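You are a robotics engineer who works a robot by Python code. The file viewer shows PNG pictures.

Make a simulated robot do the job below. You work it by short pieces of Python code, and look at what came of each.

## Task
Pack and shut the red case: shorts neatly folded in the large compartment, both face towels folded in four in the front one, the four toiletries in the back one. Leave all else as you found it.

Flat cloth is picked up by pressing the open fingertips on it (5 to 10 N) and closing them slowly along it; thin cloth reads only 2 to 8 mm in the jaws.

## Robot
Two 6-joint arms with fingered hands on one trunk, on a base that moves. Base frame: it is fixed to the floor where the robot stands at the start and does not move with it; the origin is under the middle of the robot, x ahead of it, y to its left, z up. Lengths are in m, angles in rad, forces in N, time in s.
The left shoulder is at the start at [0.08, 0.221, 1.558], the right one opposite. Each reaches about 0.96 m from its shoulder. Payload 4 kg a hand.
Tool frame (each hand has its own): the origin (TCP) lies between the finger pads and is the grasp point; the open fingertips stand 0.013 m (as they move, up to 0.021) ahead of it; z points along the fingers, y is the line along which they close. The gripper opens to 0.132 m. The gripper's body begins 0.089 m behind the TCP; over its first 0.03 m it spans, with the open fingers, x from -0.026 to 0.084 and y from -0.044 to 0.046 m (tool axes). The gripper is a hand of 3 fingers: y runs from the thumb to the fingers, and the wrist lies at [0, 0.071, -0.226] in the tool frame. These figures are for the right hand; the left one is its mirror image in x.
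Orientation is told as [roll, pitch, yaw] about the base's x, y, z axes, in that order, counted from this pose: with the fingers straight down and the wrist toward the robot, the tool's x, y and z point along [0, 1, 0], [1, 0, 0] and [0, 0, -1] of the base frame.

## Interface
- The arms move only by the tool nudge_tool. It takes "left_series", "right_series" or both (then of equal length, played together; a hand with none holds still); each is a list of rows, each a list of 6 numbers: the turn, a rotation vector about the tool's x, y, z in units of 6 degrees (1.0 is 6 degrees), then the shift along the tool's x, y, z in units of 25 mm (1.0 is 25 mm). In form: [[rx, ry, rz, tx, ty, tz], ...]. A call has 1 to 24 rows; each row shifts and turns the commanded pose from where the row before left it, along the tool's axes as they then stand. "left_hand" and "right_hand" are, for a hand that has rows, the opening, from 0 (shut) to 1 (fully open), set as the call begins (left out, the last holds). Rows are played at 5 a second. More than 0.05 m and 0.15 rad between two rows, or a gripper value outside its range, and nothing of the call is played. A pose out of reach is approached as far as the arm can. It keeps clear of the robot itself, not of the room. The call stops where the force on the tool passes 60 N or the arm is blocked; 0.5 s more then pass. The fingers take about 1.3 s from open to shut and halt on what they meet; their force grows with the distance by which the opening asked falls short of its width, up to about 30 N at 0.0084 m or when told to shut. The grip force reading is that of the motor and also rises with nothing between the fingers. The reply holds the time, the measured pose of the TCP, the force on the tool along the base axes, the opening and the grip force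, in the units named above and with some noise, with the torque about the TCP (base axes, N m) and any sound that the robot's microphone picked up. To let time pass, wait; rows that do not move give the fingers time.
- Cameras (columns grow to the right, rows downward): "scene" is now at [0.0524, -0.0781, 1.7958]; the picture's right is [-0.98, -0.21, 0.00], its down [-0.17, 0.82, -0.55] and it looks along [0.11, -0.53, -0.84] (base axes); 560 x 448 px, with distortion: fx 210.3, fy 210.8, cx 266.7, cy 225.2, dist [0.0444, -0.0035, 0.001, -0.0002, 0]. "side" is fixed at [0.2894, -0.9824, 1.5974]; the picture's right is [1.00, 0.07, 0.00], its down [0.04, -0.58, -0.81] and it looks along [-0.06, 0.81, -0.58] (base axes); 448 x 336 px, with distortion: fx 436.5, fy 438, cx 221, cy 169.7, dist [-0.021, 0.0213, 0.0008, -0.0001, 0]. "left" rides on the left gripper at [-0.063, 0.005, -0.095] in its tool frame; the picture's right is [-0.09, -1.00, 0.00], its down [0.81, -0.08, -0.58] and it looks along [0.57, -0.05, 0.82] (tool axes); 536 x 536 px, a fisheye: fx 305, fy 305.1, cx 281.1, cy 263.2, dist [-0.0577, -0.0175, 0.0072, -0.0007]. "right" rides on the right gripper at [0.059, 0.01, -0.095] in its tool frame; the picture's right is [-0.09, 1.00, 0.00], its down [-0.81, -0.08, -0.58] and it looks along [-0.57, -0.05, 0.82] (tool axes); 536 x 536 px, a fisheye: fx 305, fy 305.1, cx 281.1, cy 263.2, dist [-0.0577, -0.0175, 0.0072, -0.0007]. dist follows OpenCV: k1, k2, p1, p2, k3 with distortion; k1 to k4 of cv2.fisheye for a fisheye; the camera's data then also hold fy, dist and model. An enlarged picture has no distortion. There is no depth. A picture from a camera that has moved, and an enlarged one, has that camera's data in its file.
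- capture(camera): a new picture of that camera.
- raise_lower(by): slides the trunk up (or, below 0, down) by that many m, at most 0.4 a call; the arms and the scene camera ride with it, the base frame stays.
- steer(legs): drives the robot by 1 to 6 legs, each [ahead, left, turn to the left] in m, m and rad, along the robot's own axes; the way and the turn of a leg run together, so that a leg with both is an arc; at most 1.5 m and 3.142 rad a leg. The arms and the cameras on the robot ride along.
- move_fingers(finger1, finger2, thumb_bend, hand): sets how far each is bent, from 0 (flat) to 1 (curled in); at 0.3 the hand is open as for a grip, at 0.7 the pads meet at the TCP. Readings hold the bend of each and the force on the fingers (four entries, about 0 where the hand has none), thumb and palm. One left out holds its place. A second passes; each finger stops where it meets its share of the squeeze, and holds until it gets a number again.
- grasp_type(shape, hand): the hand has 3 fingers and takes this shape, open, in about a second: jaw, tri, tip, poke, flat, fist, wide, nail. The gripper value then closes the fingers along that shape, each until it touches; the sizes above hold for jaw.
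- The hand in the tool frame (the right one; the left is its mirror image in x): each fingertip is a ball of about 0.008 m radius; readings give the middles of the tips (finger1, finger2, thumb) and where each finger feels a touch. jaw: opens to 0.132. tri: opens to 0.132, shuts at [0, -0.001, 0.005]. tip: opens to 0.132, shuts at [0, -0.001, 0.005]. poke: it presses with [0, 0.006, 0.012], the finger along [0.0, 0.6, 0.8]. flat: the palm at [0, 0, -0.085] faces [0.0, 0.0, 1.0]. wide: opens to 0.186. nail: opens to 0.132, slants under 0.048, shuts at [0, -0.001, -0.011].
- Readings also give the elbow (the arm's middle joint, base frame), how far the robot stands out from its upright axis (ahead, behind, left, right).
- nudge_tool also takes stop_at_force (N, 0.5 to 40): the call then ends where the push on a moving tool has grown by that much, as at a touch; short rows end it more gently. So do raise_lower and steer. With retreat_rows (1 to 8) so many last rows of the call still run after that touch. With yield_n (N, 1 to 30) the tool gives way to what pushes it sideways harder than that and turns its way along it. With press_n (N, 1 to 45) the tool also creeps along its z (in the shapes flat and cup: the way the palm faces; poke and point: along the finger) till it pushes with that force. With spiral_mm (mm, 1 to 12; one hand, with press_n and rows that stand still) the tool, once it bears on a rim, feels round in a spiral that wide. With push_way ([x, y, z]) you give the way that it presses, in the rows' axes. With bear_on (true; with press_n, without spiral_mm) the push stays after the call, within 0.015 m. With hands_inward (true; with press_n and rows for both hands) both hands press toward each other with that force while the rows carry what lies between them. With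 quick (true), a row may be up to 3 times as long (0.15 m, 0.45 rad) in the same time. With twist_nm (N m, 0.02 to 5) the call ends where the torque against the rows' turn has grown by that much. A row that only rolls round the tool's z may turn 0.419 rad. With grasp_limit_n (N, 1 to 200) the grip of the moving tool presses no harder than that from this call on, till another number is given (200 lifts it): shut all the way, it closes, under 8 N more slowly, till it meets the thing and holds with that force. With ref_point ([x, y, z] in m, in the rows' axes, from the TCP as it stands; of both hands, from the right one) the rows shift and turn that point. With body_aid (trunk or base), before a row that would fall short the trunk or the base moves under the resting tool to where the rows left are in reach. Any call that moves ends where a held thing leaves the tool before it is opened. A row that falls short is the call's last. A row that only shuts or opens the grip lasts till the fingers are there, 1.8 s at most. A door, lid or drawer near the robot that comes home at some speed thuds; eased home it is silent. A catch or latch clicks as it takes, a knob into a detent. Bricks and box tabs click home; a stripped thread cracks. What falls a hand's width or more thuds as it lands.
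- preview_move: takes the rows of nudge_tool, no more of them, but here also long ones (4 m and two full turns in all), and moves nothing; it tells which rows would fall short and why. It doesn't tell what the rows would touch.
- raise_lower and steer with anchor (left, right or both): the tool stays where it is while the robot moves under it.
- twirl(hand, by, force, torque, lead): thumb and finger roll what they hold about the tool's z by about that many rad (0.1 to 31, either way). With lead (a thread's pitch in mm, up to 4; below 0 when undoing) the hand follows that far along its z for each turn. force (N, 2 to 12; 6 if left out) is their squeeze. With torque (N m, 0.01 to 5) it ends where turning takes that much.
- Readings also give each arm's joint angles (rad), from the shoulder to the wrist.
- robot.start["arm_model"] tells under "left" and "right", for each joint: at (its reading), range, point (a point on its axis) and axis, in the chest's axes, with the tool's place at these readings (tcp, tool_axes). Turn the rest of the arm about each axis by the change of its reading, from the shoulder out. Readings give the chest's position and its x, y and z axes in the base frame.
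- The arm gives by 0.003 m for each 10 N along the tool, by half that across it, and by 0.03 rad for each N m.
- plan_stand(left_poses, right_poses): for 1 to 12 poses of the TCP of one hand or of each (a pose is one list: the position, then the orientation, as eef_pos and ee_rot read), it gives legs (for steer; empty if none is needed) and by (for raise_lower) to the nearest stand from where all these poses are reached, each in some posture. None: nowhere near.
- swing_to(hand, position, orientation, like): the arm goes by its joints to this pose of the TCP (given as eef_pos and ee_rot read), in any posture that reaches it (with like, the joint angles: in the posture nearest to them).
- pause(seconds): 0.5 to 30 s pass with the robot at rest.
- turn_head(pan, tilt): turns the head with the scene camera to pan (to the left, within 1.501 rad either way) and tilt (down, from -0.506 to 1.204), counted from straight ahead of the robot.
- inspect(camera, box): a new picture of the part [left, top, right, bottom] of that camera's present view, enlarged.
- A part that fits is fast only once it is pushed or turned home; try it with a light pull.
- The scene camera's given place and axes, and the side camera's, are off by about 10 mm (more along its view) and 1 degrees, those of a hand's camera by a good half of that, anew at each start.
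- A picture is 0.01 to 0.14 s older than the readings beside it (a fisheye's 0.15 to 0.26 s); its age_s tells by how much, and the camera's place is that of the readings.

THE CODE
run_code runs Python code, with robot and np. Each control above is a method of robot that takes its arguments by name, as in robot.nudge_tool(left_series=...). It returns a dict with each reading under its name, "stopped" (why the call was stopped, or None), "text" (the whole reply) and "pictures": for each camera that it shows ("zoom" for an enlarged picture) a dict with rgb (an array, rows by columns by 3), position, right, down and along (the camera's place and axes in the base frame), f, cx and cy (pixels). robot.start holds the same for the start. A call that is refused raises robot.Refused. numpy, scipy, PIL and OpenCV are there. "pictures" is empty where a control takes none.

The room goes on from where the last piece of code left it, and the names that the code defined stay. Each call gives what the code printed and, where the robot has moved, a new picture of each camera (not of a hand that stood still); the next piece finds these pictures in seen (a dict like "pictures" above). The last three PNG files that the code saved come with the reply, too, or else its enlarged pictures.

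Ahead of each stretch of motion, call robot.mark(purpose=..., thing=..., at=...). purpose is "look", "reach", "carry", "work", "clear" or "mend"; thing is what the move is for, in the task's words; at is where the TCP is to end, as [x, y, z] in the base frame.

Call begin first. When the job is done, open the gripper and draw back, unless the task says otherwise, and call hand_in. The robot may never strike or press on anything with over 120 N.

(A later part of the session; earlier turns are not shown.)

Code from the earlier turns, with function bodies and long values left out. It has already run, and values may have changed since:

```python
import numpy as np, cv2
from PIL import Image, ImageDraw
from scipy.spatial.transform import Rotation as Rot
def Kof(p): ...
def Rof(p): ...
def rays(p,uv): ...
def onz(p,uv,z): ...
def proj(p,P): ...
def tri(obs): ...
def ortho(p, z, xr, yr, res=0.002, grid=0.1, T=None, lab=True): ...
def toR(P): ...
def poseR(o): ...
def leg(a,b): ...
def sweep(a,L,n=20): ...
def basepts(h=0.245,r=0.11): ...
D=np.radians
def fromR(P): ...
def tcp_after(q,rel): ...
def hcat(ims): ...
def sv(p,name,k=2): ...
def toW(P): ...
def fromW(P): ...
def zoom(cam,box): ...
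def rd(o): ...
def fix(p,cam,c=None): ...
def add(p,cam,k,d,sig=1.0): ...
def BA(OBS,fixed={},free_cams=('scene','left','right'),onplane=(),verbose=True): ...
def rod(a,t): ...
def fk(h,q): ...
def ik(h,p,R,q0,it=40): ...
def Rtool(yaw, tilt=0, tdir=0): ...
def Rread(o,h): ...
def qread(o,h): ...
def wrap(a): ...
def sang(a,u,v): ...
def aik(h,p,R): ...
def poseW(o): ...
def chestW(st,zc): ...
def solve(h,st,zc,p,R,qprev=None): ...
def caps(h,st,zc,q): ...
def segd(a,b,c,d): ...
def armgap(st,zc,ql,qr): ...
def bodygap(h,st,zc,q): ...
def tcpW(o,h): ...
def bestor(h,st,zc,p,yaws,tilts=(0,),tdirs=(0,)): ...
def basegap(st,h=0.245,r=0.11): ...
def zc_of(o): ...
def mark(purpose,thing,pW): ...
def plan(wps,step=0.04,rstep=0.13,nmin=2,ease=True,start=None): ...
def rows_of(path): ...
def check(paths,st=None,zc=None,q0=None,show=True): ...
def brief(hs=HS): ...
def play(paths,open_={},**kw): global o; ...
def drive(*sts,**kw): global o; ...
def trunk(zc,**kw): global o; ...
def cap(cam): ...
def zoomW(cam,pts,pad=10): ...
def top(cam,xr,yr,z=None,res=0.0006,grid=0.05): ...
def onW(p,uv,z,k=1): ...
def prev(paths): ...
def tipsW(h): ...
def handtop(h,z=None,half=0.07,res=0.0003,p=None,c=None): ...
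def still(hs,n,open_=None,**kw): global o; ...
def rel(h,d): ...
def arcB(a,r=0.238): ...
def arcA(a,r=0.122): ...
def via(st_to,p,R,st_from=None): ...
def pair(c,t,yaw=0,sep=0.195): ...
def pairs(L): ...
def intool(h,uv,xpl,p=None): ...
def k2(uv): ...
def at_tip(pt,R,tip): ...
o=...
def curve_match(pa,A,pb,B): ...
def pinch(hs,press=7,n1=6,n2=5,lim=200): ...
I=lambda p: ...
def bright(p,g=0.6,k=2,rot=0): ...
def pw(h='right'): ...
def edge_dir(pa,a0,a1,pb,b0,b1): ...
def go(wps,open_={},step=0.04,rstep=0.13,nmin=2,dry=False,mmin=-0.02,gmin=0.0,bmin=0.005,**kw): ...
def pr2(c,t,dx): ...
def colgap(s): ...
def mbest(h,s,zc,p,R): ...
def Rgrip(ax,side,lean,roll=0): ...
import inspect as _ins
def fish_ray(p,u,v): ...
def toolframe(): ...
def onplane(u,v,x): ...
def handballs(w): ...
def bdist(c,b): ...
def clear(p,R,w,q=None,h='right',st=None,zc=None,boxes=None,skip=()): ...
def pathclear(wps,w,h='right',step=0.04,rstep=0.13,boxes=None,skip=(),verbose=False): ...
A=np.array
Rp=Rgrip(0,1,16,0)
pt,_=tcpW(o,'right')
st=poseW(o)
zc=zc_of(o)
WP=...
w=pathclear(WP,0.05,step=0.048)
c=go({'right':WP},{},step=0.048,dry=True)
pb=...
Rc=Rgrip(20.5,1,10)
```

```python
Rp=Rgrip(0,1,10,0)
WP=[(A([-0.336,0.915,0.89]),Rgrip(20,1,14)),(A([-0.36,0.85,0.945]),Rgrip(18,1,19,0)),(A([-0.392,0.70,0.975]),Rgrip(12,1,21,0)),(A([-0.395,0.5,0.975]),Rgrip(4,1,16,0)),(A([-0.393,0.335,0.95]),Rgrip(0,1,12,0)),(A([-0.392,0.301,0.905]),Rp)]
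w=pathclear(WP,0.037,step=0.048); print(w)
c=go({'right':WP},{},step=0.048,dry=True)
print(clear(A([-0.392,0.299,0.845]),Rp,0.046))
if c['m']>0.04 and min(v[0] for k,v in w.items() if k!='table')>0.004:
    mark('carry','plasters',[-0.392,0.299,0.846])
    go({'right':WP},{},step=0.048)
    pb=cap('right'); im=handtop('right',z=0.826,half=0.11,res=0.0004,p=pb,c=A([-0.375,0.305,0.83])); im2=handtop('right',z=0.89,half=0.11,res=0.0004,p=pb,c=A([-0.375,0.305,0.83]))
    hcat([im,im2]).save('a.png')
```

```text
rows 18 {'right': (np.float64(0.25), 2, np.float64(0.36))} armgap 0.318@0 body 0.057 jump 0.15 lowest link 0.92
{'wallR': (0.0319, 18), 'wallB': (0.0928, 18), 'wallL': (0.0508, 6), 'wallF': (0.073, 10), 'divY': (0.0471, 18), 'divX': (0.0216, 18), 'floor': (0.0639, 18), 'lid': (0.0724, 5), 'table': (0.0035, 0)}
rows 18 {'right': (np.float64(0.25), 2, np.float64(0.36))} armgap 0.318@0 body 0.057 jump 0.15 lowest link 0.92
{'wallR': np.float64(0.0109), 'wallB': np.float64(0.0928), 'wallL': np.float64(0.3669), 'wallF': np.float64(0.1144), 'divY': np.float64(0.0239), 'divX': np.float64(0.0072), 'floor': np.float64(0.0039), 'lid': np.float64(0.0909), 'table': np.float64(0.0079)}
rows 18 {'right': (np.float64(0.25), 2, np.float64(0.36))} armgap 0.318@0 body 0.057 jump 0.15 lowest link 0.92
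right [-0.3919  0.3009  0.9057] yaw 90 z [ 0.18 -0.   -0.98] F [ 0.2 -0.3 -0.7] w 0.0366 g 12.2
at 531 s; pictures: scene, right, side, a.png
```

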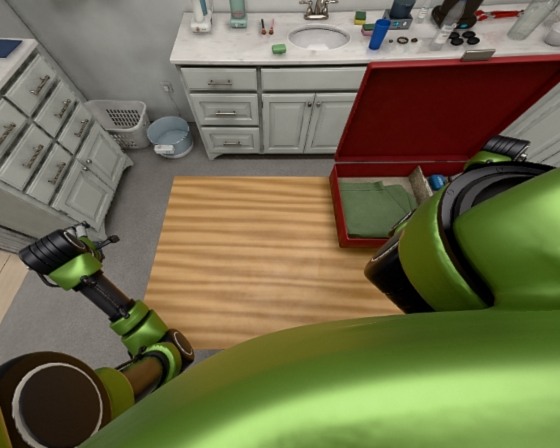

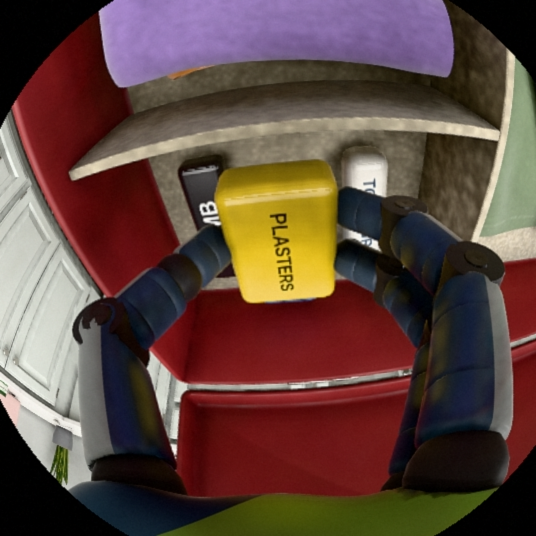

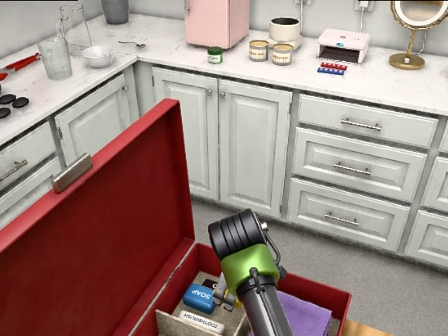

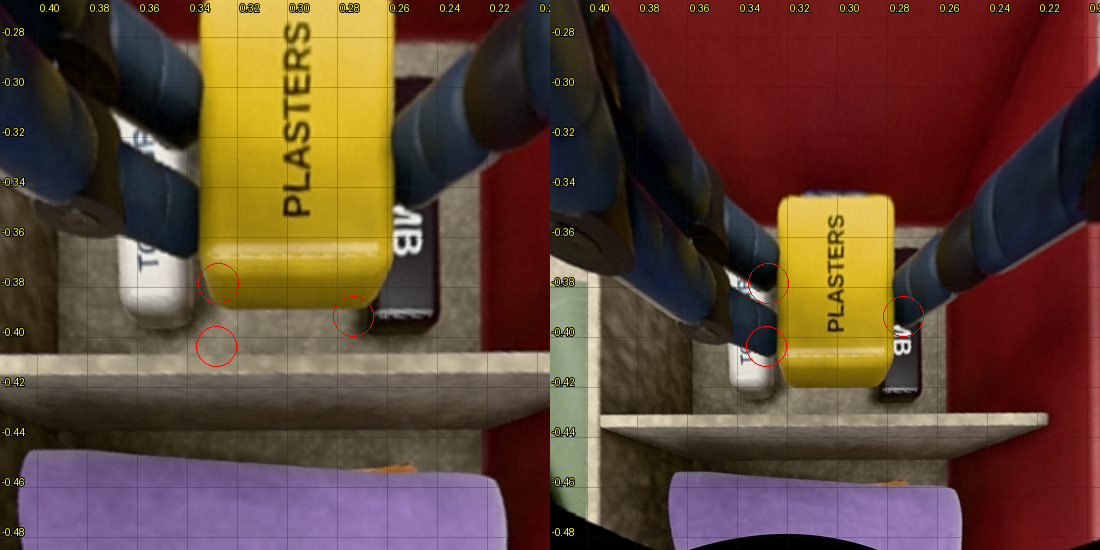

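```python
go({'right':[(A([-0.3925,0.300,0.864]),Rp)]},{},step=0.015)
go({'right':[(A([-0.3925,0.300,0.839]),Rp)]},{},step=0.004,stop_at_force=4)
print(tipsW('right'),o['right_finger forces'],o['right_wrist_torque'])
```

```text
rows 5 {'right': (np.float64(0.28), 4, np.float64(0.28))} armgap 0.318@4 body 0.156 jump 0.03 lowest link 1.00
right [-0.3924  0.3     0.8641] yaw 90 z [ 0.17  0.   -0.98] F [ 0.1  0.  -0.4] w 0.0366 g 12.0
rows 8 {'right': (np.float64(0.23), 7, np.float64(0.23))} armgap 0.318@0 body 0.156 jump 0.03 lowest link 0.99
STOPPED: stopped in row 7 (right hand): the force on the tool changed by as much as was asked; the commanded pose now lies on the row's line, as far along as the tool got
right [-0.392   0.3001  0.8506] yaw 90 z [ 0.17  0.   -0.98] F [ 0.2 -0.  -0.7] w 0.037 g 12.2
[[-0.4037  0.3274  0.8444]
 [-0.3787  0.3268  0.8471]
 [-0.3916  0.2727  0.8467]] [6.6, 6.7, 0.0, 0.0, 13.1, 0.1] [0.0, -0.02, -0.01]
at 534 s; pictures: scene, right, side
```

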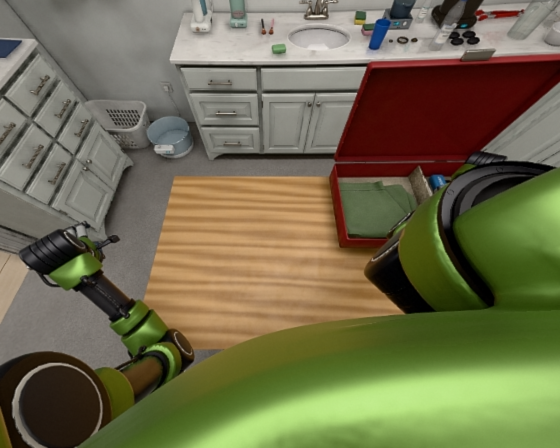

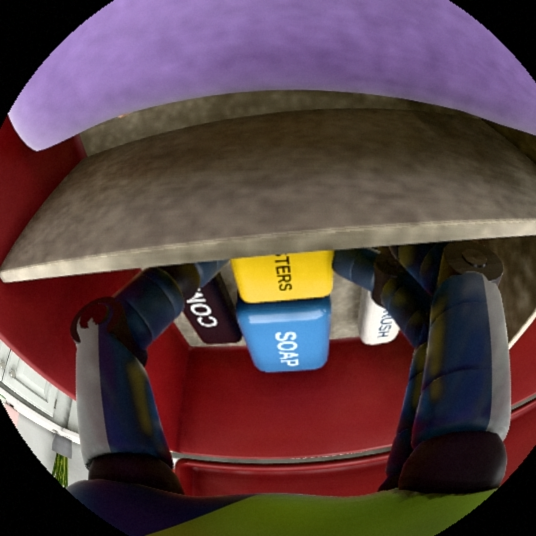

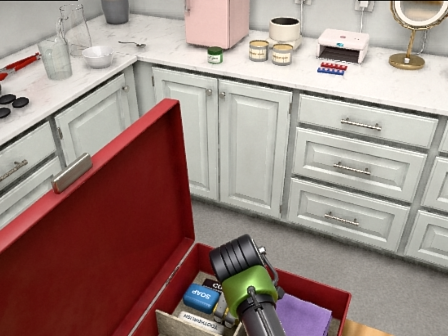

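```python
mark('clear','plasters',[-0.395,0.305,0.94])
pt,_=tcpW(o,'right')
go({'right':[(pt+A([0,0.0,0.0015]),Rp)]},{'right':0.045},step=0.002,nmin=3)
print(o['right_finger forces'])
def Z(cam,pts,pad=10):
    r=zoomW(cam,pts,pad); return r[0] if isinstance(r,tuple) else r
tabp=[[-0.29,0.42,1.22],[-0.22,0.42,1.29],[-0.29,0.535,1.22],[-0.22,0.535,1.29]]
z1=Z('scene',tabp,6); z2=Z('side',tabp,6)
sv(z1,'z1.png',1); sv(z2,'z2.png',1); print(z1['rgb'].shape,z2['rgb'].shape); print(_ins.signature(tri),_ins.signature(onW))
```

```text
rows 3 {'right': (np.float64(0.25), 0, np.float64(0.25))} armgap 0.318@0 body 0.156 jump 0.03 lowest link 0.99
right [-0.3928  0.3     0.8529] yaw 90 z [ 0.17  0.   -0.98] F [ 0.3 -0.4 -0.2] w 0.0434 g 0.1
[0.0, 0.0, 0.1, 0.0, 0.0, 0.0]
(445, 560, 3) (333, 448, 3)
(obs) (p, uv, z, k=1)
at 536 s; pictures: scene, right, side, z1.png, z2.png
```

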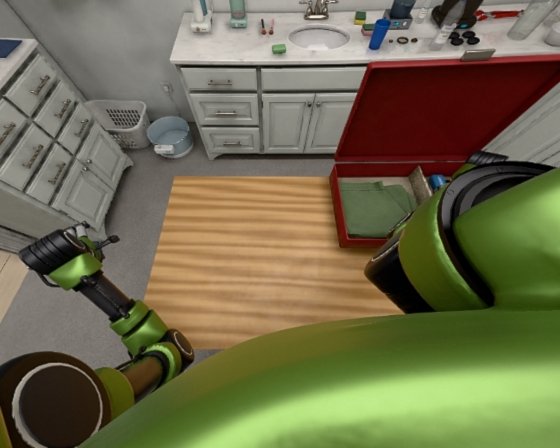

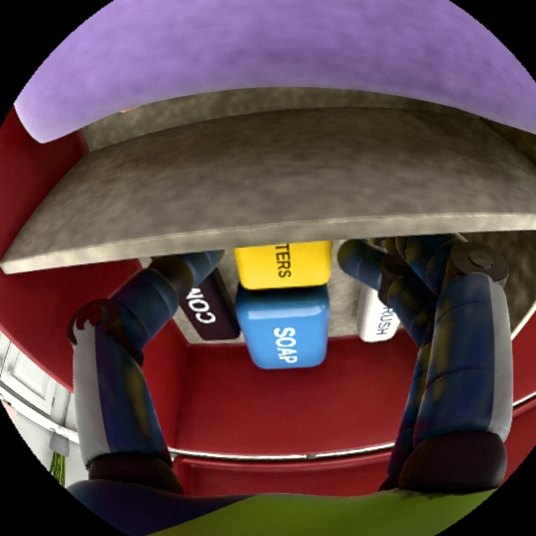

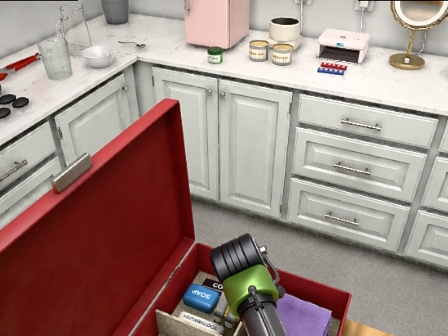

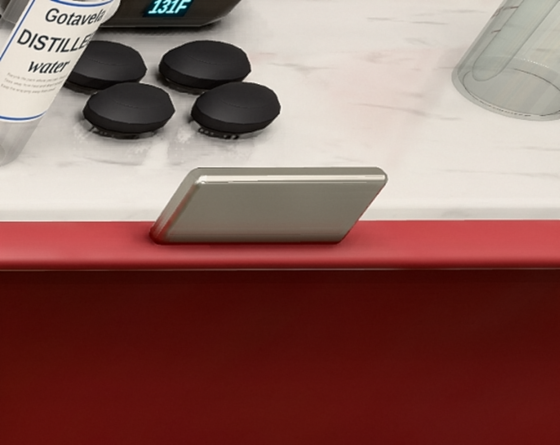

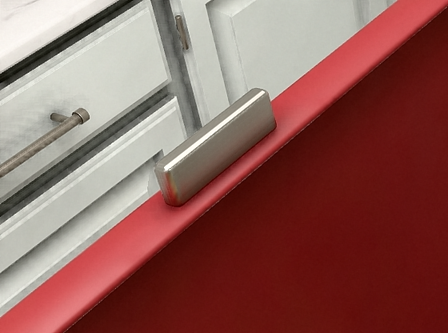

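```python
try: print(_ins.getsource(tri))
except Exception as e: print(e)
for n,a,b in [('TL',(197,181),(166,167)),('TR',(386,179),(266,92)),('BL',(163,242),(177,205)),('BR',(340,241),(276,126))]:
    r=tri([(z1,a),(z2,b)]); print(n,r, toW(r[0]) if isinstance(r,tuple) else toW(r))
z3=Z('side',[[-0.29,0.19,1.2],[-0.21,0.19,1.27],[-0.29,0.26,1.2],[-0.21,0.26,1.27]],6)
z4=Z('scene',[[-0.29,0.70,1.2],[-0.21,0.70,1.27],[-0.29,0.77,1.2],[-0.21,0.77,1.27]],6)
z5=Z('scene',[[-0.30,0.68,0.87],[-0.23,0.68,0.95],[-0.30,0.77,0.87],[-0.23,0.77,0.95]],6)
z6=Z('side',[[-0.30,0.19,0.87],[-0.23,0.19,0.95],[-0.30,0.28,0.87],[-0.23,0.28,0.95]],6)
hcat([I(z3),I(z6)]).save('z1.png'); hcat([I(z4),I(z5)]).save('z2.png')
```

```text
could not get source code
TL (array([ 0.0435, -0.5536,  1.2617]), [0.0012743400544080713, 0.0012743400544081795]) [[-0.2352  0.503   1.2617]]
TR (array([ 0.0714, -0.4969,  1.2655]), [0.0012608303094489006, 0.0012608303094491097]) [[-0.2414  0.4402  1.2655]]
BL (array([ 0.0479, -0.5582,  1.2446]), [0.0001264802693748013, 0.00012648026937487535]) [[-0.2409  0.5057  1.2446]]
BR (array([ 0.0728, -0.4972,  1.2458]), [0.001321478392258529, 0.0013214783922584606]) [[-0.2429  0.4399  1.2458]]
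at 536 s; pictures: z1.png, z2.png
```

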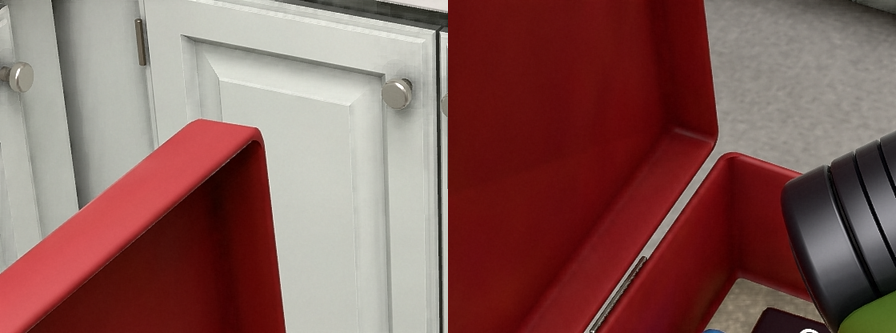

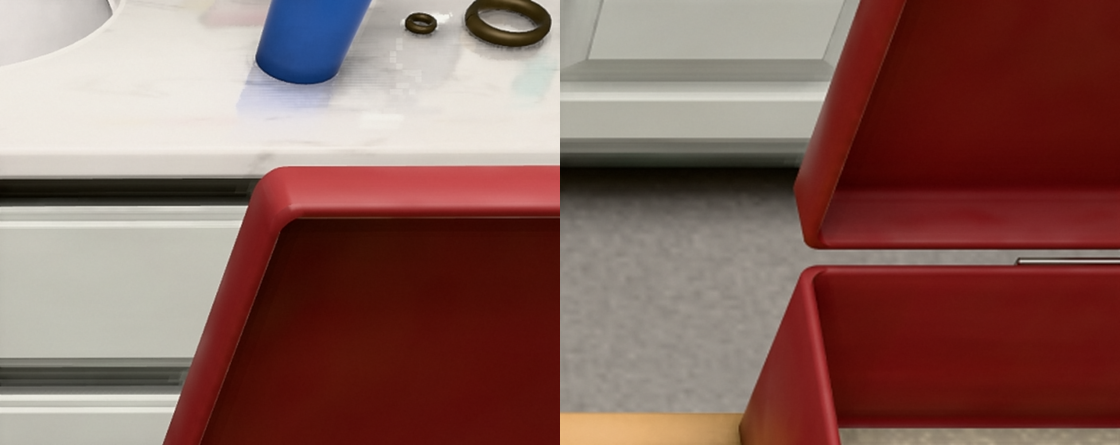

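```python
HG=A([-0.267,0.905]); YT=0.474
def lidpt(th,r,off,hg=None):
    """point on the lid: th = opening angle (deg), r from the hinge along the lid, off = above the rim's plane"""
    hg=HG if hg is None else hg
    u=A([-np.cos(D(th)),np.sin(D(th))]); n=A([np.sin(D(th)),np.cos(D(th))]); v=hg+r*u+off*n; return A([v[0],YT,v[1]])
def lidpose(th,rel,r=0.354,off=0.012,yaw=0,hg=None):
    R_=Rtool(0,90-th+rel,0)@Rot.from_euler('y',D(yaw)).as_matrix()
    return lidpt(th,r,off,hg)-R_@A([0,0,0.005]),R_
print(lidpt(93,0.352,0.012))
st=poseW(o)
def arc_eval(st,zc,rel0,rel1,yaw=0,h='right',verbose=False):
    q=None; ms=[];bg=[];lo=[]
    for th in np.linspace(93,0,12):
        rel=rel1+(rel0-rel1)*th/93; p_,R_=lidpose(th,rel,yaw=yaw); q0=q; q,m=solve(h,st,zc,p_,R_,q); ms.append(m); bg.append(bodygap(h,st,zc,q))
        C=caps(h,st,zc,q); lo.append(min(min(a[2],b[2])-r for a,b,r in C[:4]))
        if verbose: print(round(th),round(m,2),np.round(q,2),round(bg[-1],3),round(lo[-1],2))
    return round(min(ms),2),int(np.argmin(ms)),round(min(bg),3),round(min(lo),2)
for zc in (1.35,1.45,1.52,1.58):
    for rel0,rel1 in ((0,0),(15,-12)):
        for yaw in (-12,0,12):
            print(zc,rel0,rel1,yaw,arc_eval(st,zc,rel0,rel1,yaw))
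```

```text
[-0.2366  0.474   1.2559]
1.35 0 0 -12 (np.float64(-0.76), 4, np.float64(0.042), np.float64(0.87))
1.35 0 0 0 (np.float64(-0.83), 4, np.float64(0.057), np.float64(0.87))
1.35 0 0 12 (np.float64(-0.88), 4, np.float64(0.073), np.float64(0.87))
1.35 15 -12 -12 (np.float64(-0.75), 4, np.float64(0.043), np.float64(0.89))
1.35 15 -12 0 (np.float64(-0.81), 4, np.float64(0.059), np.float64(0.89))
1.35 15 -12 12 (np.float64(-0.84), 4, np.float64(0.075), np.float64(0.89))
1.45 0 0 -12 (np.float64(-0.61), 3, np.float64(0.041), np.float64(0.87))
1.45 0 0 0 (np.float64(-0.68), 3, np.float64(0.057), np.float64(0.87))
1.45 0 0 12 (np.float64(-0.72), 3, np.float64(0.073), np.float64(0.87))
1.45 15 -12 -12 (np.float64(-0.58), 3, np.float64(0.042), np.float64(0.89))
1.45 15 -12 0 (np.float64(-0.64), 3, np.float64(0.058), np.float64(0.89))
1.45 15 -12 12 (np.float64(-0.68), 3, np.float64(0.074), np.float64(0.89))
1.52 0 0 -12 (np.float64(-0.49), 3, np.float64(0.042), np.float64(0.87))
1.52 0 0 0 (np.float64(-0.56), 3, np.float64(0.057), np.float64(0.87))
1.52 0 0 12 (np.float64(-0.6), 3, np.float64(0.074), np.float64(0.87))
1.52 15 -12 -12 (np.float64(-0.45), 2, np.float64(0.042), np.float64(0.89))
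1.52 15 -12 0 (np.float64(-0.51), 3, np.float64(0.058), np.float64(0.89))
1.52 15 -12 12 (np.float64(-0.55), 3, np.float64(0.075), np.float64(0.89))
1.58 0 0 -12 (np.float64(-0.4), 2, np.float64(0.043), np.float64(0.87))
1.58 0 0 0 (np.float64(-0.44), 2, np.float64(0.058), np.float64(0.87))
1.58 0 0 12 (np.float64(-0.48), 3, np.float64(0.076), np.float64(0.87))
1.58 15 -12 -12 (np.float64(-0.34), 2, np.float64(0.043), np.float64(0.89))
1.58 15 -12 0 (np.float64(-0.39), 2, np.float64(0.058), np.float64(0.89))
1.58 15 -12 12 (np.float64(-0.42), 3, np.float64(0.076), np.float64(0.89))
at 536 s; pictures: none, as the robot has not moved
```

```python
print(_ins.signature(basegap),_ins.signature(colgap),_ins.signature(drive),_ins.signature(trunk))
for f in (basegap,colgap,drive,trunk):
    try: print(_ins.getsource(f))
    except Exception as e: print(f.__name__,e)
print(basegap(st),colgap(st))
import time
def lidpose(th,rel,r=0.354,off=0.012,yaw=0,hg=None,flip=0):
    R_=Rtool(0,90-th+rel,0)@Rot.from_euler('y',D(yaw)).as_matrix()@Rot.from_euler('z',np.pi*flip).as_matrix()
    return lidpt(th,r,off,hg)-R_@A([0,0,0.005]),R_
def arc_eval(st,zc,rel0,rel1,yaw=0,h='right',flip=0,verbose=False,n=7):
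    q=None; ms=[];bg=[];lo=[];jm=0
    for th in np.linspace(93,0,n):
        rel=rel1+(rel0-rel1)*th/93; p_,R_=lidpose(th,rel,yaw=yaw,flip=flip); q0=q; q,m=solve(h,st,zc,p_,R_,q); ms.append(m)
        if m<-0.05 and not verbose: return (m,)
        bg.append(bodygap(h,st,zc,q))
        if q0 is not None: jm=max(jm,np.abs(q-q0).max())
        C=caps(h,st,zc,q); lo.append(min(min(a[2],b[2])-r for a,b,r in C[:4]))
        if verbose: print(round(th),round(m,2),np.round(q,2),round(bg[-1],3),round(lo[-1],2))
    return round(float(min(ms)),2),int(np.argmin(ms)),round(float(min(bg)),3),round(float(min(lo)),2),round(float(jm),2)
t0=time.time(); res=[]
for h in ('right','left'):
  for flip in (0,1):
    for x in (-0.98,-1.08,-1.18,-1.28):
      for y in (0.7,0.85,1.0):
        for hd in (-30,-5,20):
          for zc in (1.45,1.57):
            r=arc_eval([x,y,D(hd)],zc,12,-12,0,h,flip)
            if len(r)>1: res.append((r,h,flip,x,y,hd,zc))
print(time.time()-t0,len(res))
for r in sorted(res,key=lambda t:-t[0][0])[:40]: print(r,round(basegap([r[3],r[4],D(r[5])]),3) if np.isscalar(basegap([r[3],r[4],D(r[5])])) else basegap([r[3],r[4],D(r[5])]))
```

```text
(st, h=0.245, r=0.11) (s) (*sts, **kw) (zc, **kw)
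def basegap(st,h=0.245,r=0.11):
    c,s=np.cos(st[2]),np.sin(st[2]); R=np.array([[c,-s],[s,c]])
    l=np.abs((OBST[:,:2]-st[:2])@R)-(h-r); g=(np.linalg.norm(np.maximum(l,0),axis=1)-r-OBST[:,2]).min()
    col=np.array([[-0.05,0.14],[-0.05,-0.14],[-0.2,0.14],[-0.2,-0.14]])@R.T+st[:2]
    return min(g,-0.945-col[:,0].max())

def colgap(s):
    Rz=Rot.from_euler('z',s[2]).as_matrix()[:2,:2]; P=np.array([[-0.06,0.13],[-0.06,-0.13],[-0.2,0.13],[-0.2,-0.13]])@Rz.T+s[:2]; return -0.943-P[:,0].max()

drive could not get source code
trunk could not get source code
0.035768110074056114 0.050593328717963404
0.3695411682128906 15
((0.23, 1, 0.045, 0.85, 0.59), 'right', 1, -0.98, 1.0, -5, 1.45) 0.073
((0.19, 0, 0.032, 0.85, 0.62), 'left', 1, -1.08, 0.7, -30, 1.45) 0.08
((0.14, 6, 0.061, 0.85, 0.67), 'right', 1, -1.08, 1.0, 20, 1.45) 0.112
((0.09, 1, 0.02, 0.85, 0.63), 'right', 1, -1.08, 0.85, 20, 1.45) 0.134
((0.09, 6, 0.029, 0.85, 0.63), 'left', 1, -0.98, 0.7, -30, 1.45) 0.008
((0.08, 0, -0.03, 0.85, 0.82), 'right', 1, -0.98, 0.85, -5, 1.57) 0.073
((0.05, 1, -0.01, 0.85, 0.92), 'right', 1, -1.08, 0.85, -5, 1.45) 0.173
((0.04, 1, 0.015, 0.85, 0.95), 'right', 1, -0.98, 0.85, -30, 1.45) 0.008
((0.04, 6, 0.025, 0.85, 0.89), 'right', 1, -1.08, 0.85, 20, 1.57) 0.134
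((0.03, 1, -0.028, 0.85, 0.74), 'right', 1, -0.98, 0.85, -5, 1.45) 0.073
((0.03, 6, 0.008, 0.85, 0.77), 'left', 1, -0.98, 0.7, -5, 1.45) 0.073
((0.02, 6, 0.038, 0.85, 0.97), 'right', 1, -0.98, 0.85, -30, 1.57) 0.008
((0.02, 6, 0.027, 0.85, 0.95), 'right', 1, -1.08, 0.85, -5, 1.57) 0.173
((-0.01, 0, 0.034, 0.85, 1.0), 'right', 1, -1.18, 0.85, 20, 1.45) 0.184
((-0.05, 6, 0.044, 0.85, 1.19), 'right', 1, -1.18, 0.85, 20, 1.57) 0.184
at 536 s; pictures: none, as the robot has not moved
```

```python
res=[]
for zc in (1.35,1.38,1.41,1.45,1.5,1.55):
    for rel0,rel1 in ((12,-12),(0,-12),(-8,-12),(12,-18),(0,-18)):
        for yaw in (-12,0,12):
            r=arc_eval(st,zc,rel0,rel1,yaw,'right',1,n=13)
            if len(r)>1: res.append((r,zc,rel0,rel1,yaw))
for r in sorted(res,key=lambda t:-t[0][0])[:25]: print(r)
print(arc_eval(st,1.45,12,-12,0,'right',1,True,13))
print(qread(o,'right'))
```

```text
93 0.29 [ 0.96  0.95  1.39  0.45 -1.59  2.71] 0.185 1.2
85 0.27 [ 1.04  0.82  1.64  0.54 -1.62  2.73] 0.172 1.16
78 0.27 [ 1.12  0.69  1.85  0.65 -1.62  2.73] 0.159 1.12
70 0.3 [ 1.23  0.55  2.    0.78 -1.59  2.7 ] 0.144 1.09
62 0.36 [ 1.34  0.41  2.11  0.92 -1.53  2.64] 0.128 1.06
54 0.39 [ 1.46  0.27  2.18  1.08 -1.46  2.53] 0.109 1.04
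46 0.28 [ 1.59  0.14  2.18  1.26 -1.41  2.36] 0.09 1.02
39 0.16 [ 1.71  0.02  2.13  1.44 -1.4   2.16] 0.073 1.01
31 0.05 [ 1.81 -0.05  2.02  1.61 -1.44  1.96] 0.062 1.01
23 -0.03 [ 1.9  -0.09  1.87  1.75 -1.51  1.77] 0.057 1.0
16 -0.09 [ 1.96 -0.09  1.67  1.86 -1.61  1.59] 0.057 0.98
8 -0.13 [ 2.   -0.05  1.42  1.94 -1.72  1.41] 0.063 0.92
0 -0.14 [ 2.01  0.05  1.08  1.98 -1.85  1.21] 0.074 0.85
(-0.14, 12, 0.057, 0.85, 0.34)
[ 1.197  0.641  1.054 -0.374 -1.075 -2.286]
at 536 s; pictures: none, as the robot has not moved
```

```python
res=[]
for hd in (-10,-5,0,4,8):
    for zc in (1.42,1.45,1.48,1.52):
        for rel0,rel1 in ((10,-12),(0,-12)):
            for yaw in (-10,0,10):
                s_=[st[0],st[1],D(hd)]; r=arc_eval(s_,zc,rel0,rel1,yaw,'right',1,n=13)
                if len(r)>1: res.append((r,hd,zc,rel0,rel1,yaw))
for r in sorted(res,key=lambda t:-t[0][0])[:14]: print(r)
print()
for r in sorted([t for t in res if t[5]==0],key=lambda t:-t[0][0])[:14]: print(r)
print(arc_eval([st[0],st[1],D(-3)],1.46,8,-12,0,'right',1,True,13))
print([ (j.get('range')) for j in robot.start['arm_model']['right']['joints']] if isinstance(robot.start['arm_model']['right'],dict) and 'joints' in robot.start['arm_model']['right'] else robot.start['arm_model']['right'].keys())
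zh=Z('scene',[[-0.68,0.38,0.82],[-0.58,0.38,0.91],[-0.68,0.6,0.82],[-0.58,0.6,0.91]],6); sv(zh,'z1.png',1)
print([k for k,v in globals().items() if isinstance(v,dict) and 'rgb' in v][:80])
```

```text
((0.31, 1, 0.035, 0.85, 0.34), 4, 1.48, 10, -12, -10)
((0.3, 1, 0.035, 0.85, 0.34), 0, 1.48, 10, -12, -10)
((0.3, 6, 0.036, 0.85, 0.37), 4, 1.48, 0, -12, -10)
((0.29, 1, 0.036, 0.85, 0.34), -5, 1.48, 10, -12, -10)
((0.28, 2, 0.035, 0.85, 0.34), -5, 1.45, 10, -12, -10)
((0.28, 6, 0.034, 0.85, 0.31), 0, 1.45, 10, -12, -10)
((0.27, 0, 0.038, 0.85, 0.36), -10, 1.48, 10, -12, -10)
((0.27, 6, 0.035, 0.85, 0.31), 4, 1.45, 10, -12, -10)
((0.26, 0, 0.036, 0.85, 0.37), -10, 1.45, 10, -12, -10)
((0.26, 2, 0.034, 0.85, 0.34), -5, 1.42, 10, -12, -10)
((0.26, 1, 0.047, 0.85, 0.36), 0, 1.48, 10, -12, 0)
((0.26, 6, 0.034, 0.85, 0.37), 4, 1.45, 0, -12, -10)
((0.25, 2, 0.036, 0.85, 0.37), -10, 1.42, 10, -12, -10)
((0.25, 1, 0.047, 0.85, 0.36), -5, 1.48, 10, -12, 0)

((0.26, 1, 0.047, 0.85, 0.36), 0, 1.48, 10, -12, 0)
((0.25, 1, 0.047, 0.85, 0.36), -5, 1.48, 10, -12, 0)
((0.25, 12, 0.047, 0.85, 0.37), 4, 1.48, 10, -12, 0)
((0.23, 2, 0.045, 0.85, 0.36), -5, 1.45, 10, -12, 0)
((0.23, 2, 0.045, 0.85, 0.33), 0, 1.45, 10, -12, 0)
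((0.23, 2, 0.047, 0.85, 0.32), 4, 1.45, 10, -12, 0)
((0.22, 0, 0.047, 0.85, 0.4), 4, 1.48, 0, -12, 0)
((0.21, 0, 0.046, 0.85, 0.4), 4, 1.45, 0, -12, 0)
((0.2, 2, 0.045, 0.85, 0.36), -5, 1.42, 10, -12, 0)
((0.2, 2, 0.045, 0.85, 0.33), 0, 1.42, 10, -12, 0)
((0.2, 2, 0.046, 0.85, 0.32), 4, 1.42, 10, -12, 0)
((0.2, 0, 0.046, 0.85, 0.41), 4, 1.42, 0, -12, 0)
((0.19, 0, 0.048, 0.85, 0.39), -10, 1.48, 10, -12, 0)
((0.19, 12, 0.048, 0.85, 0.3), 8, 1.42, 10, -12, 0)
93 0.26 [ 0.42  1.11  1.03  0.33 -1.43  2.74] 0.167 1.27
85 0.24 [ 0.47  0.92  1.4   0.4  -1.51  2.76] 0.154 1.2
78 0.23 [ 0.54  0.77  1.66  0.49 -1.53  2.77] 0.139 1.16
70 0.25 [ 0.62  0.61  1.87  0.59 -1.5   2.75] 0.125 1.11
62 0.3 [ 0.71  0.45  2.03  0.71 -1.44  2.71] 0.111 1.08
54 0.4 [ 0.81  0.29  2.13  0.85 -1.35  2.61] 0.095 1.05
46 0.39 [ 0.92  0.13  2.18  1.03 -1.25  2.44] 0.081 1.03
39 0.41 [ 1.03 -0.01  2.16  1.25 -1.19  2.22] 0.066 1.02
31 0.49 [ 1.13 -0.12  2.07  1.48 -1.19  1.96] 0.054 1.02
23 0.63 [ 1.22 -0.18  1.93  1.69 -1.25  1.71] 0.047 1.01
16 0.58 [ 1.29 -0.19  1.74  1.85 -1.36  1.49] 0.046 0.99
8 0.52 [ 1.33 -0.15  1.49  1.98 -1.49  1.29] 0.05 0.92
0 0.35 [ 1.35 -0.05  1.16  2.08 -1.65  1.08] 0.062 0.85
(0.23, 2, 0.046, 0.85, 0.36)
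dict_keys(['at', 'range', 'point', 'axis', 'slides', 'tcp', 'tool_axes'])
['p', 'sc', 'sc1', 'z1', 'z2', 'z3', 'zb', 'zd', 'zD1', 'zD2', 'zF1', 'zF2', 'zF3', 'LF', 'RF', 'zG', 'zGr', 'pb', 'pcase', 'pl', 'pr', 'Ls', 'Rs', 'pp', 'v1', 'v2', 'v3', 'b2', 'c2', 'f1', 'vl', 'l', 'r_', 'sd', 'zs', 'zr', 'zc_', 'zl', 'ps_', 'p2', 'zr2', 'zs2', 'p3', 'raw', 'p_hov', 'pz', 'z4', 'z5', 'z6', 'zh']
at 536 s; pictures: z1.png
```

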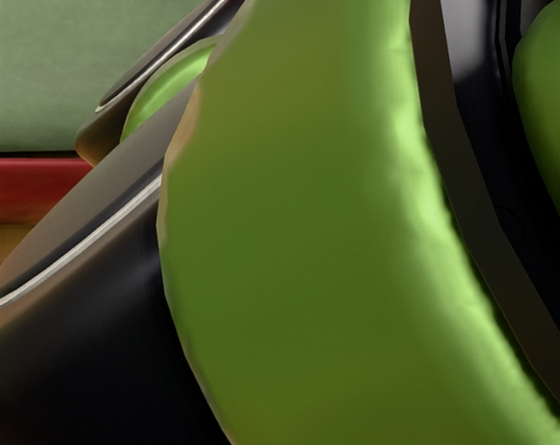

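```python
def projW(p,P):
    P=np.atleast_2d(P); B=np.array([np.ravel(fromW(x)) for x in P]); d=B-np.array(p['position']); c=np.stack([d@np.array(p['right']),d@np.array(p['down']),d@np.array(p['along'])],1)
    K=np.array([[p['f'],0,p['cx']],[0,p.get('fy',p['f']),p['cy']],[0,0,1.]])
    if p.get('model')=='fisheye': uv=cv2.fisheye.projectPoints(c[None],np.zeros(3),np.zeros(3),K,np.array(p['dist'],float))[0][0]
    else: uv=cv2.projectPoints(c,np.zeros(3),np.zeros(3),K,np.array(p.get('dist',np.zeros(5)),float))[0][:,0]
    return uv,c[:,2]
pics={k:v for k,v in globals().items() if isinstance(v,dict) and 'rgb' in v}
pics.update({'start_'+k:v for k,v in robot.start['pictures'].items()})
tiles=[]
for k,v in pics.items():
    try:
        uv,dz=projW(v,[[-0.635,0.477,0.87],[-0.635,0.38,0.87],[-0.635,0.58,0.87]])
    except Exception as e: continue
    H,W_=v['rgb'].shape[:2]
    if dz[0]>0.05 and 0<uv[0,0]<W_ and 0<uv[0,1]<H:
        r=max(20,int(np.linalg.norm(uv[1]-uv[2])*0.6)); u,w_=uv[0]
        im=I(v).crop((int(u-r),int(w_-r),int(u+r),int(w_+r))).resize((260,260),Image.LANCZOS); ImageDraw.Draw(im).text((3,3),k+' '+str(np.round(np.ravel(toW(v['position'])),2)),fill=(255,255,0)); tiles.append(im)
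print(len(tiles))
sheet=Image.new('RGB',(260*5,260*((len(tiles)+4)//5)))
for i,t in enumerate(tiles): sheet.paste(t,(260*(i%5),260*(i//5)))
sheet.save('a.png')
```

```text
18
at 536 s; pictures: a.png
```

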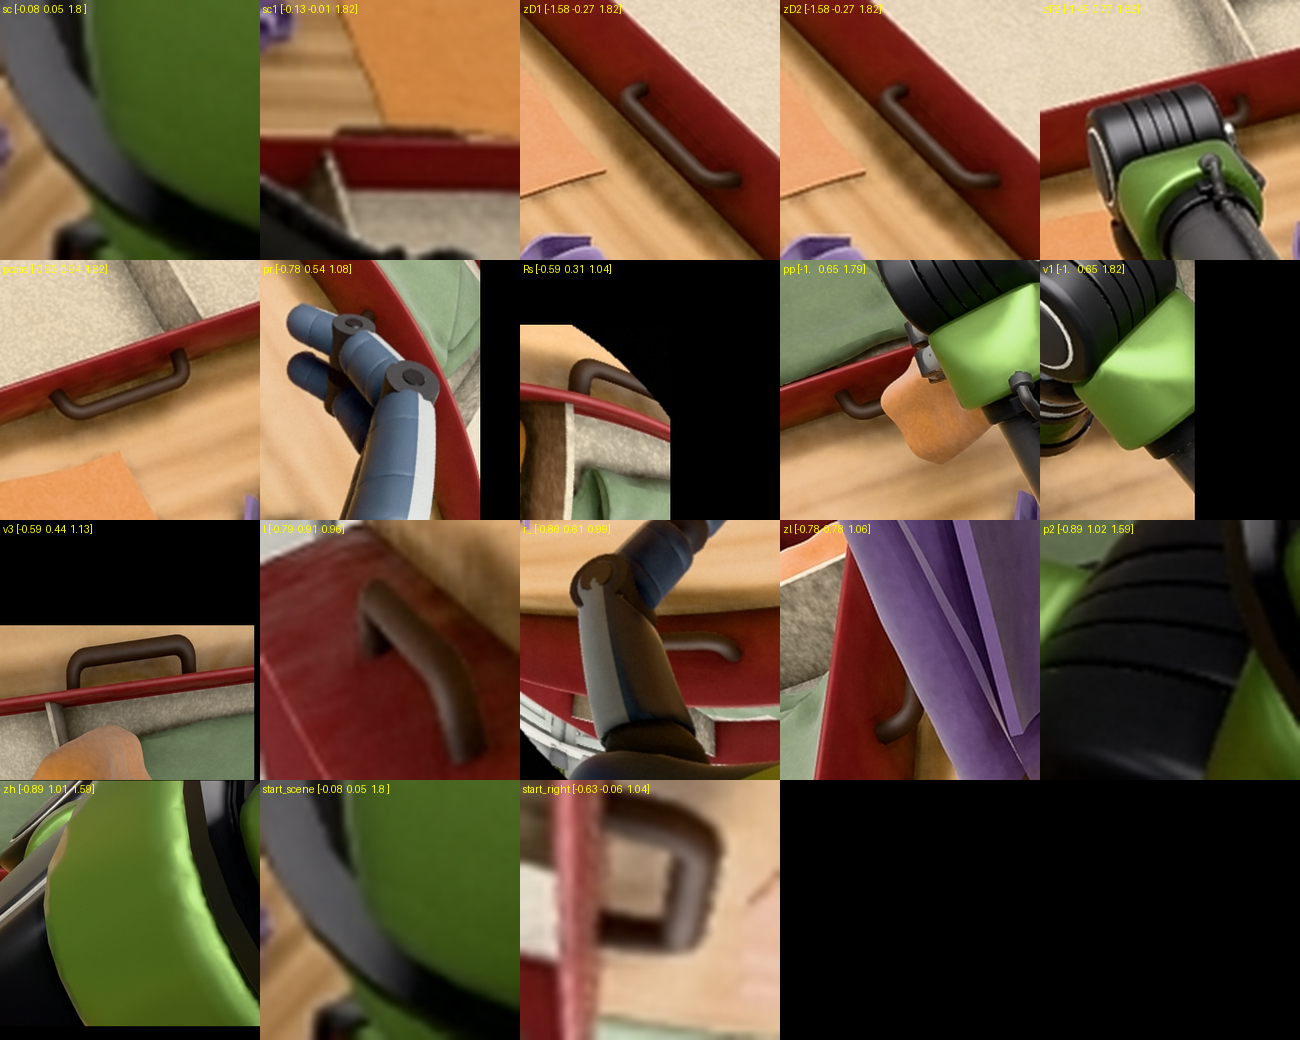

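```python
mark('clear','plasters',[-0.393,0.30,0.983])
trunk(1.48)
print(zc_of(o),tcpW(o,'right')[0],tcpW(o,'left')[0])
za=Z('side',[[-0.61,0.21,0.905],[-0.27,0.21,0.905],[-0.61,0.40,0.83],[-0.27,0.40,0.905]],5); sv(za,'z1.png',2)
pb=cap('right'); handtop('right',z=0.85,half=0.2,res=0.0005,p=pb,c=A([-0.42,0.36,0.83])).save('a.png')
```

```text
chest 1.4801 None
1.4801 [-0.3925  0.2998  0.981 ] [-0.6292  1.5718  1.1004]
at 538 s; pictures: scene, right, left, side, z1.png, a.png
```

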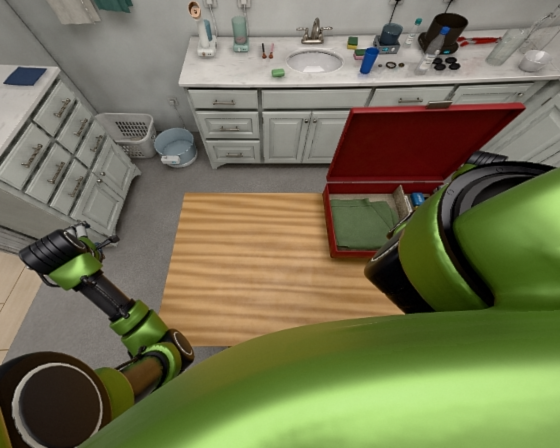

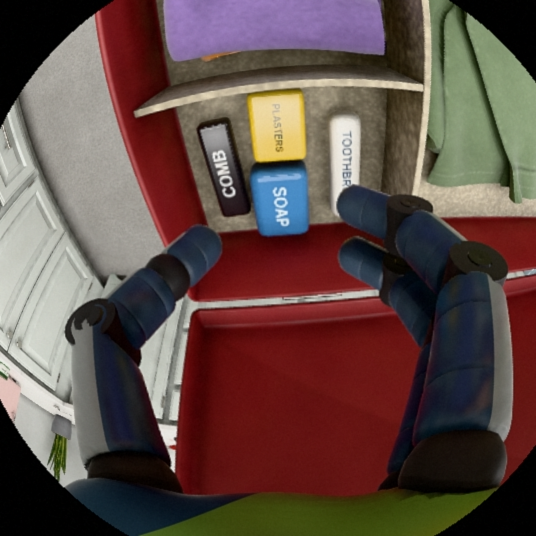

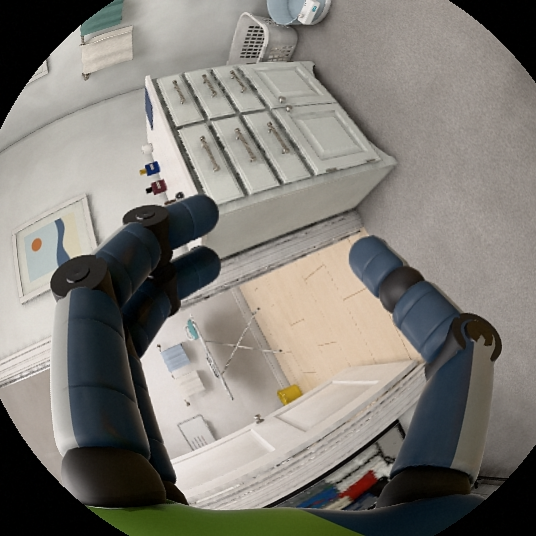

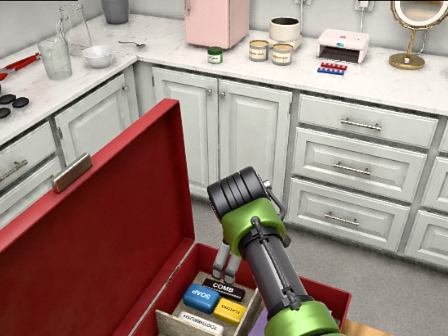

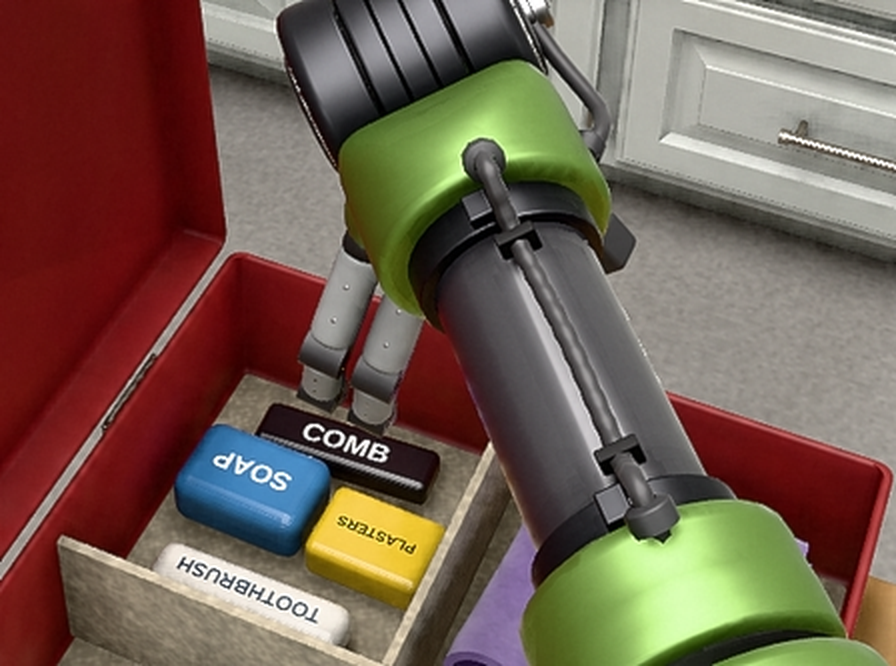

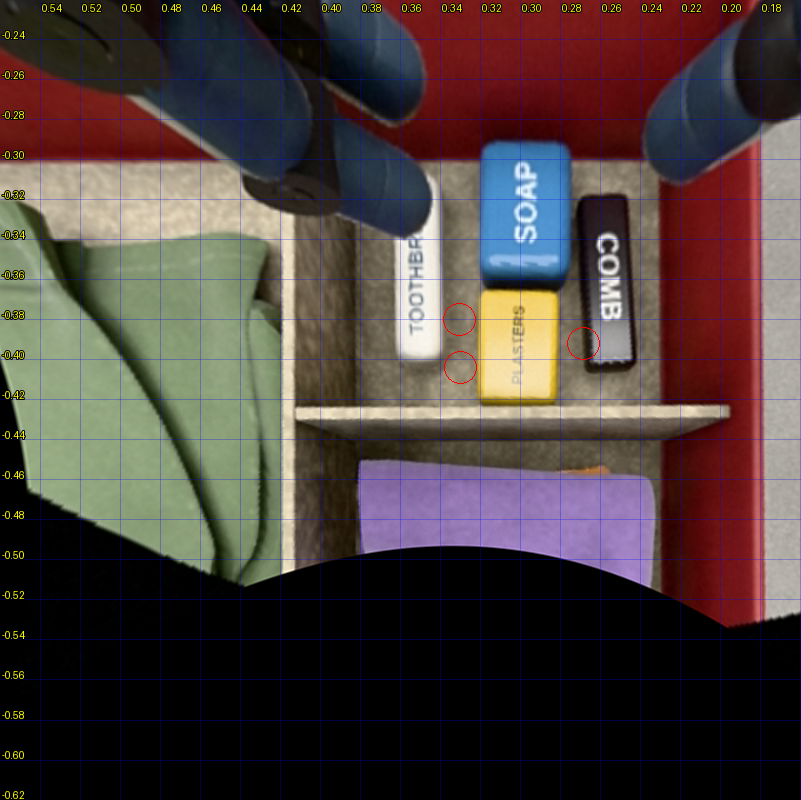

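```python
st=poseW(o); s_new=[st[0],st[1],D(2)]
print([round(basegap(A([st[0],st[1],D(h_)])),3) for h_ in (20,15,10,5,2)])
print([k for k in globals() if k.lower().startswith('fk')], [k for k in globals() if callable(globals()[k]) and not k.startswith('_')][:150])
```

```text
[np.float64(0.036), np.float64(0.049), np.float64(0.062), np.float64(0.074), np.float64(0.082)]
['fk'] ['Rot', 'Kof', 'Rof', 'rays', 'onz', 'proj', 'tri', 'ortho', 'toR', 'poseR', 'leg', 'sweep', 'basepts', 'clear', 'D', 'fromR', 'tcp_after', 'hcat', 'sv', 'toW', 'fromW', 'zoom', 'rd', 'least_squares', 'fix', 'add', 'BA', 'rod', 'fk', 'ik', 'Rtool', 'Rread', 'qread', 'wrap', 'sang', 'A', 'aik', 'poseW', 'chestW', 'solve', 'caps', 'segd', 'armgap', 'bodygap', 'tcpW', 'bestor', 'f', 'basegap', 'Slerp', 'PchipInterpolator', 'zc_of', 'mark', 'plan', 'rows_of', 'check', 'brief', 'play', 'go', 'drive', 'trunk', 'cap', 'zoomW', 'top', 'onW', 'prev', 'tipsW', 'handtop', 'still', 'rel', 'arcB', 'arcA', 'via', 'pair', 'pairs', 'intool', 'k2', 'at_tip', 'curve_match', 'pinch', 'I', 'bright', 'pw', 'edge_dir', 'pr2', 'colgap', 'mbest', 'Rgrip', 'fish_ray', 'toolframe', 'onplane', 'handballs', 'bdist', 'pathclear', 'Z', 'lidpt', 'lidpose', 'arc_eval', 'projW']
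at 538 s; pictures: none, as the robot has not moved
```

```python
mark('reach','red case lid',[-0.237,0.474,1.262])
drive(s_new)
st=poseW(o); zc=zc_of(o); print(st,zc,tcpW(o,'right')[0],qread(o,'right'))
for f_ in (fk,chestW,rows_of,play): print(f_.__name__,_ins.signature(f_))
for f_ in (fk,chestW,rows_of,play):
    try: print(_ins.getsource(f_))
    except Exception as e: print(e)
```

```text
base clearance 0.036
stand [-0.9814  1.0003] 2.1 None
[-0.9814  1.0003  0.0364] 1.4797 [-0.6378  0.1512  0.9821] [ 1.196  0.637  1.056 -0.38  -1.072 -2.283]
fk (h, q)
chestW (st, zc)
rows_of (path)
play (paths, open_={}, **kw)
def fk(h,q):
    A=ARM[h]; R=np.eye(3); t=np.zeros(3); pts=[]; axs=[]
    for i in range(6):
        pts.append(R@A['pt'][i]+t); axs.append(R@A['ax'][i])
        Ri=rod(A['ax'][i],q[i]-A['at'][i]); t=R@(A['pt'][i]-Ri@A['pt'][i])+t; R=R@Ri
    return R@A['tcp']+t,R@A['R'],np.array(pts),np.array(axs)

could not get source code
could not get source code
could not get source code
at 539 s; pictures: scene, right, left, side
```

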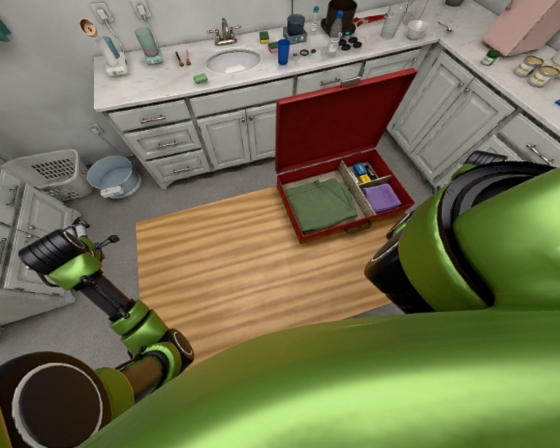

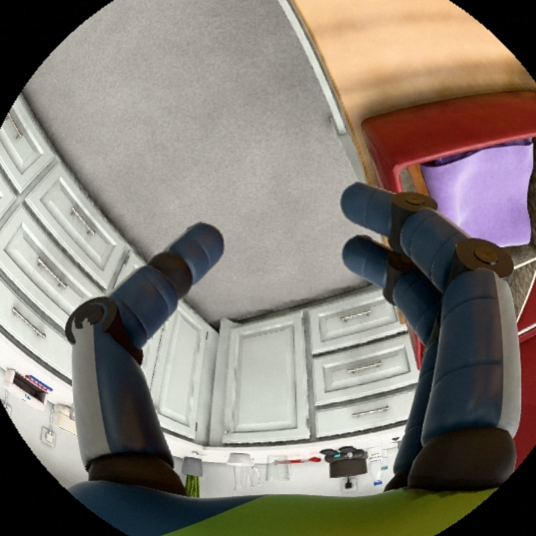

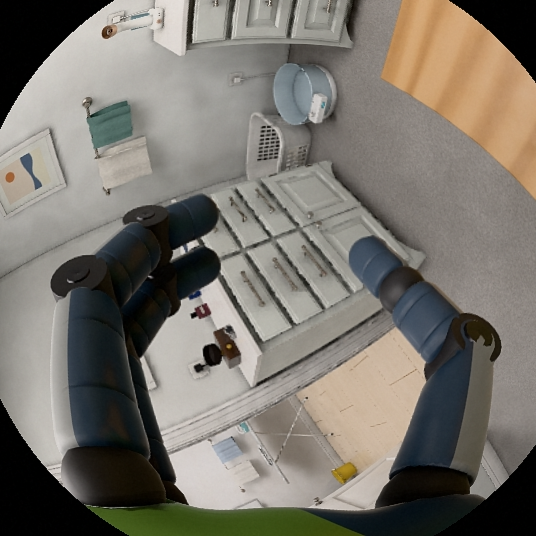

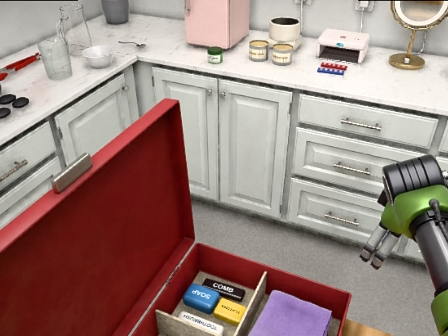

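```python
zcase=Z('scene',[[-0.66,0.2,0.83],[-0.27,0.2,0.905],[-0.66,0.75,0.83],[-0.27,0.75,0.905]],3); sv(zcase,'z1.png',2)
im,_=top('scene',(-0.68,-0.24),(0.18,0.78),z=0.87,res=0.0006,grid=0.05); im.save('a.png')
print(chestW(st,zc))
q0=qread(o,'right'); print(fk('right',q0)[0], tcpW(o,'right'))
for zz,rel in ((0.03,8),(0.045,8),(0.045,14)):
    p_,R_=lidpose(93,rel,r=0.354+zz,flip=1); q,m=solve('right',st,zc,p_,R_,A([0.5,1.1,1.0,0.3,-1.4,2.7])); print(zz,rel,p_,np.round(q,2),round(m,2))
```

```text
(array([-0.9774,  0.9985,  1.4797]), array([[ 0.9993, -0.0364,  0.    ],
       [ 0.0364,  0.9993,  0.    ],
       [ 0.    ,  0.    ,  1.    ]]))
[ 0.3077 -0.857  -0.4946] (array([-0.6378,  0.1512,  0.9821]), array([[-0.9389,  0.3033,  0.1625],
       [ 0.298 ,  0.9529, -0.0569],
       [-0.1721, -0.005 , -0.9851]]))
0.03 8 [-0.2354  0.474   1.2928] [ 0.53  1.08  1.12  0.34 -1.49  2.75] 0.25
0.045 8 [-0.2346  0.474   1.3078] [ 0.53  1.11  1.11  0.34 -1.51  2.75] 0.25
0.045 14 [-0.2351  0.474   1.3077] [ 0.55  1.04  1.23  0.39 -1.46  2.76] 0.25
at 539 s; pictures: z1.png, a.png
```

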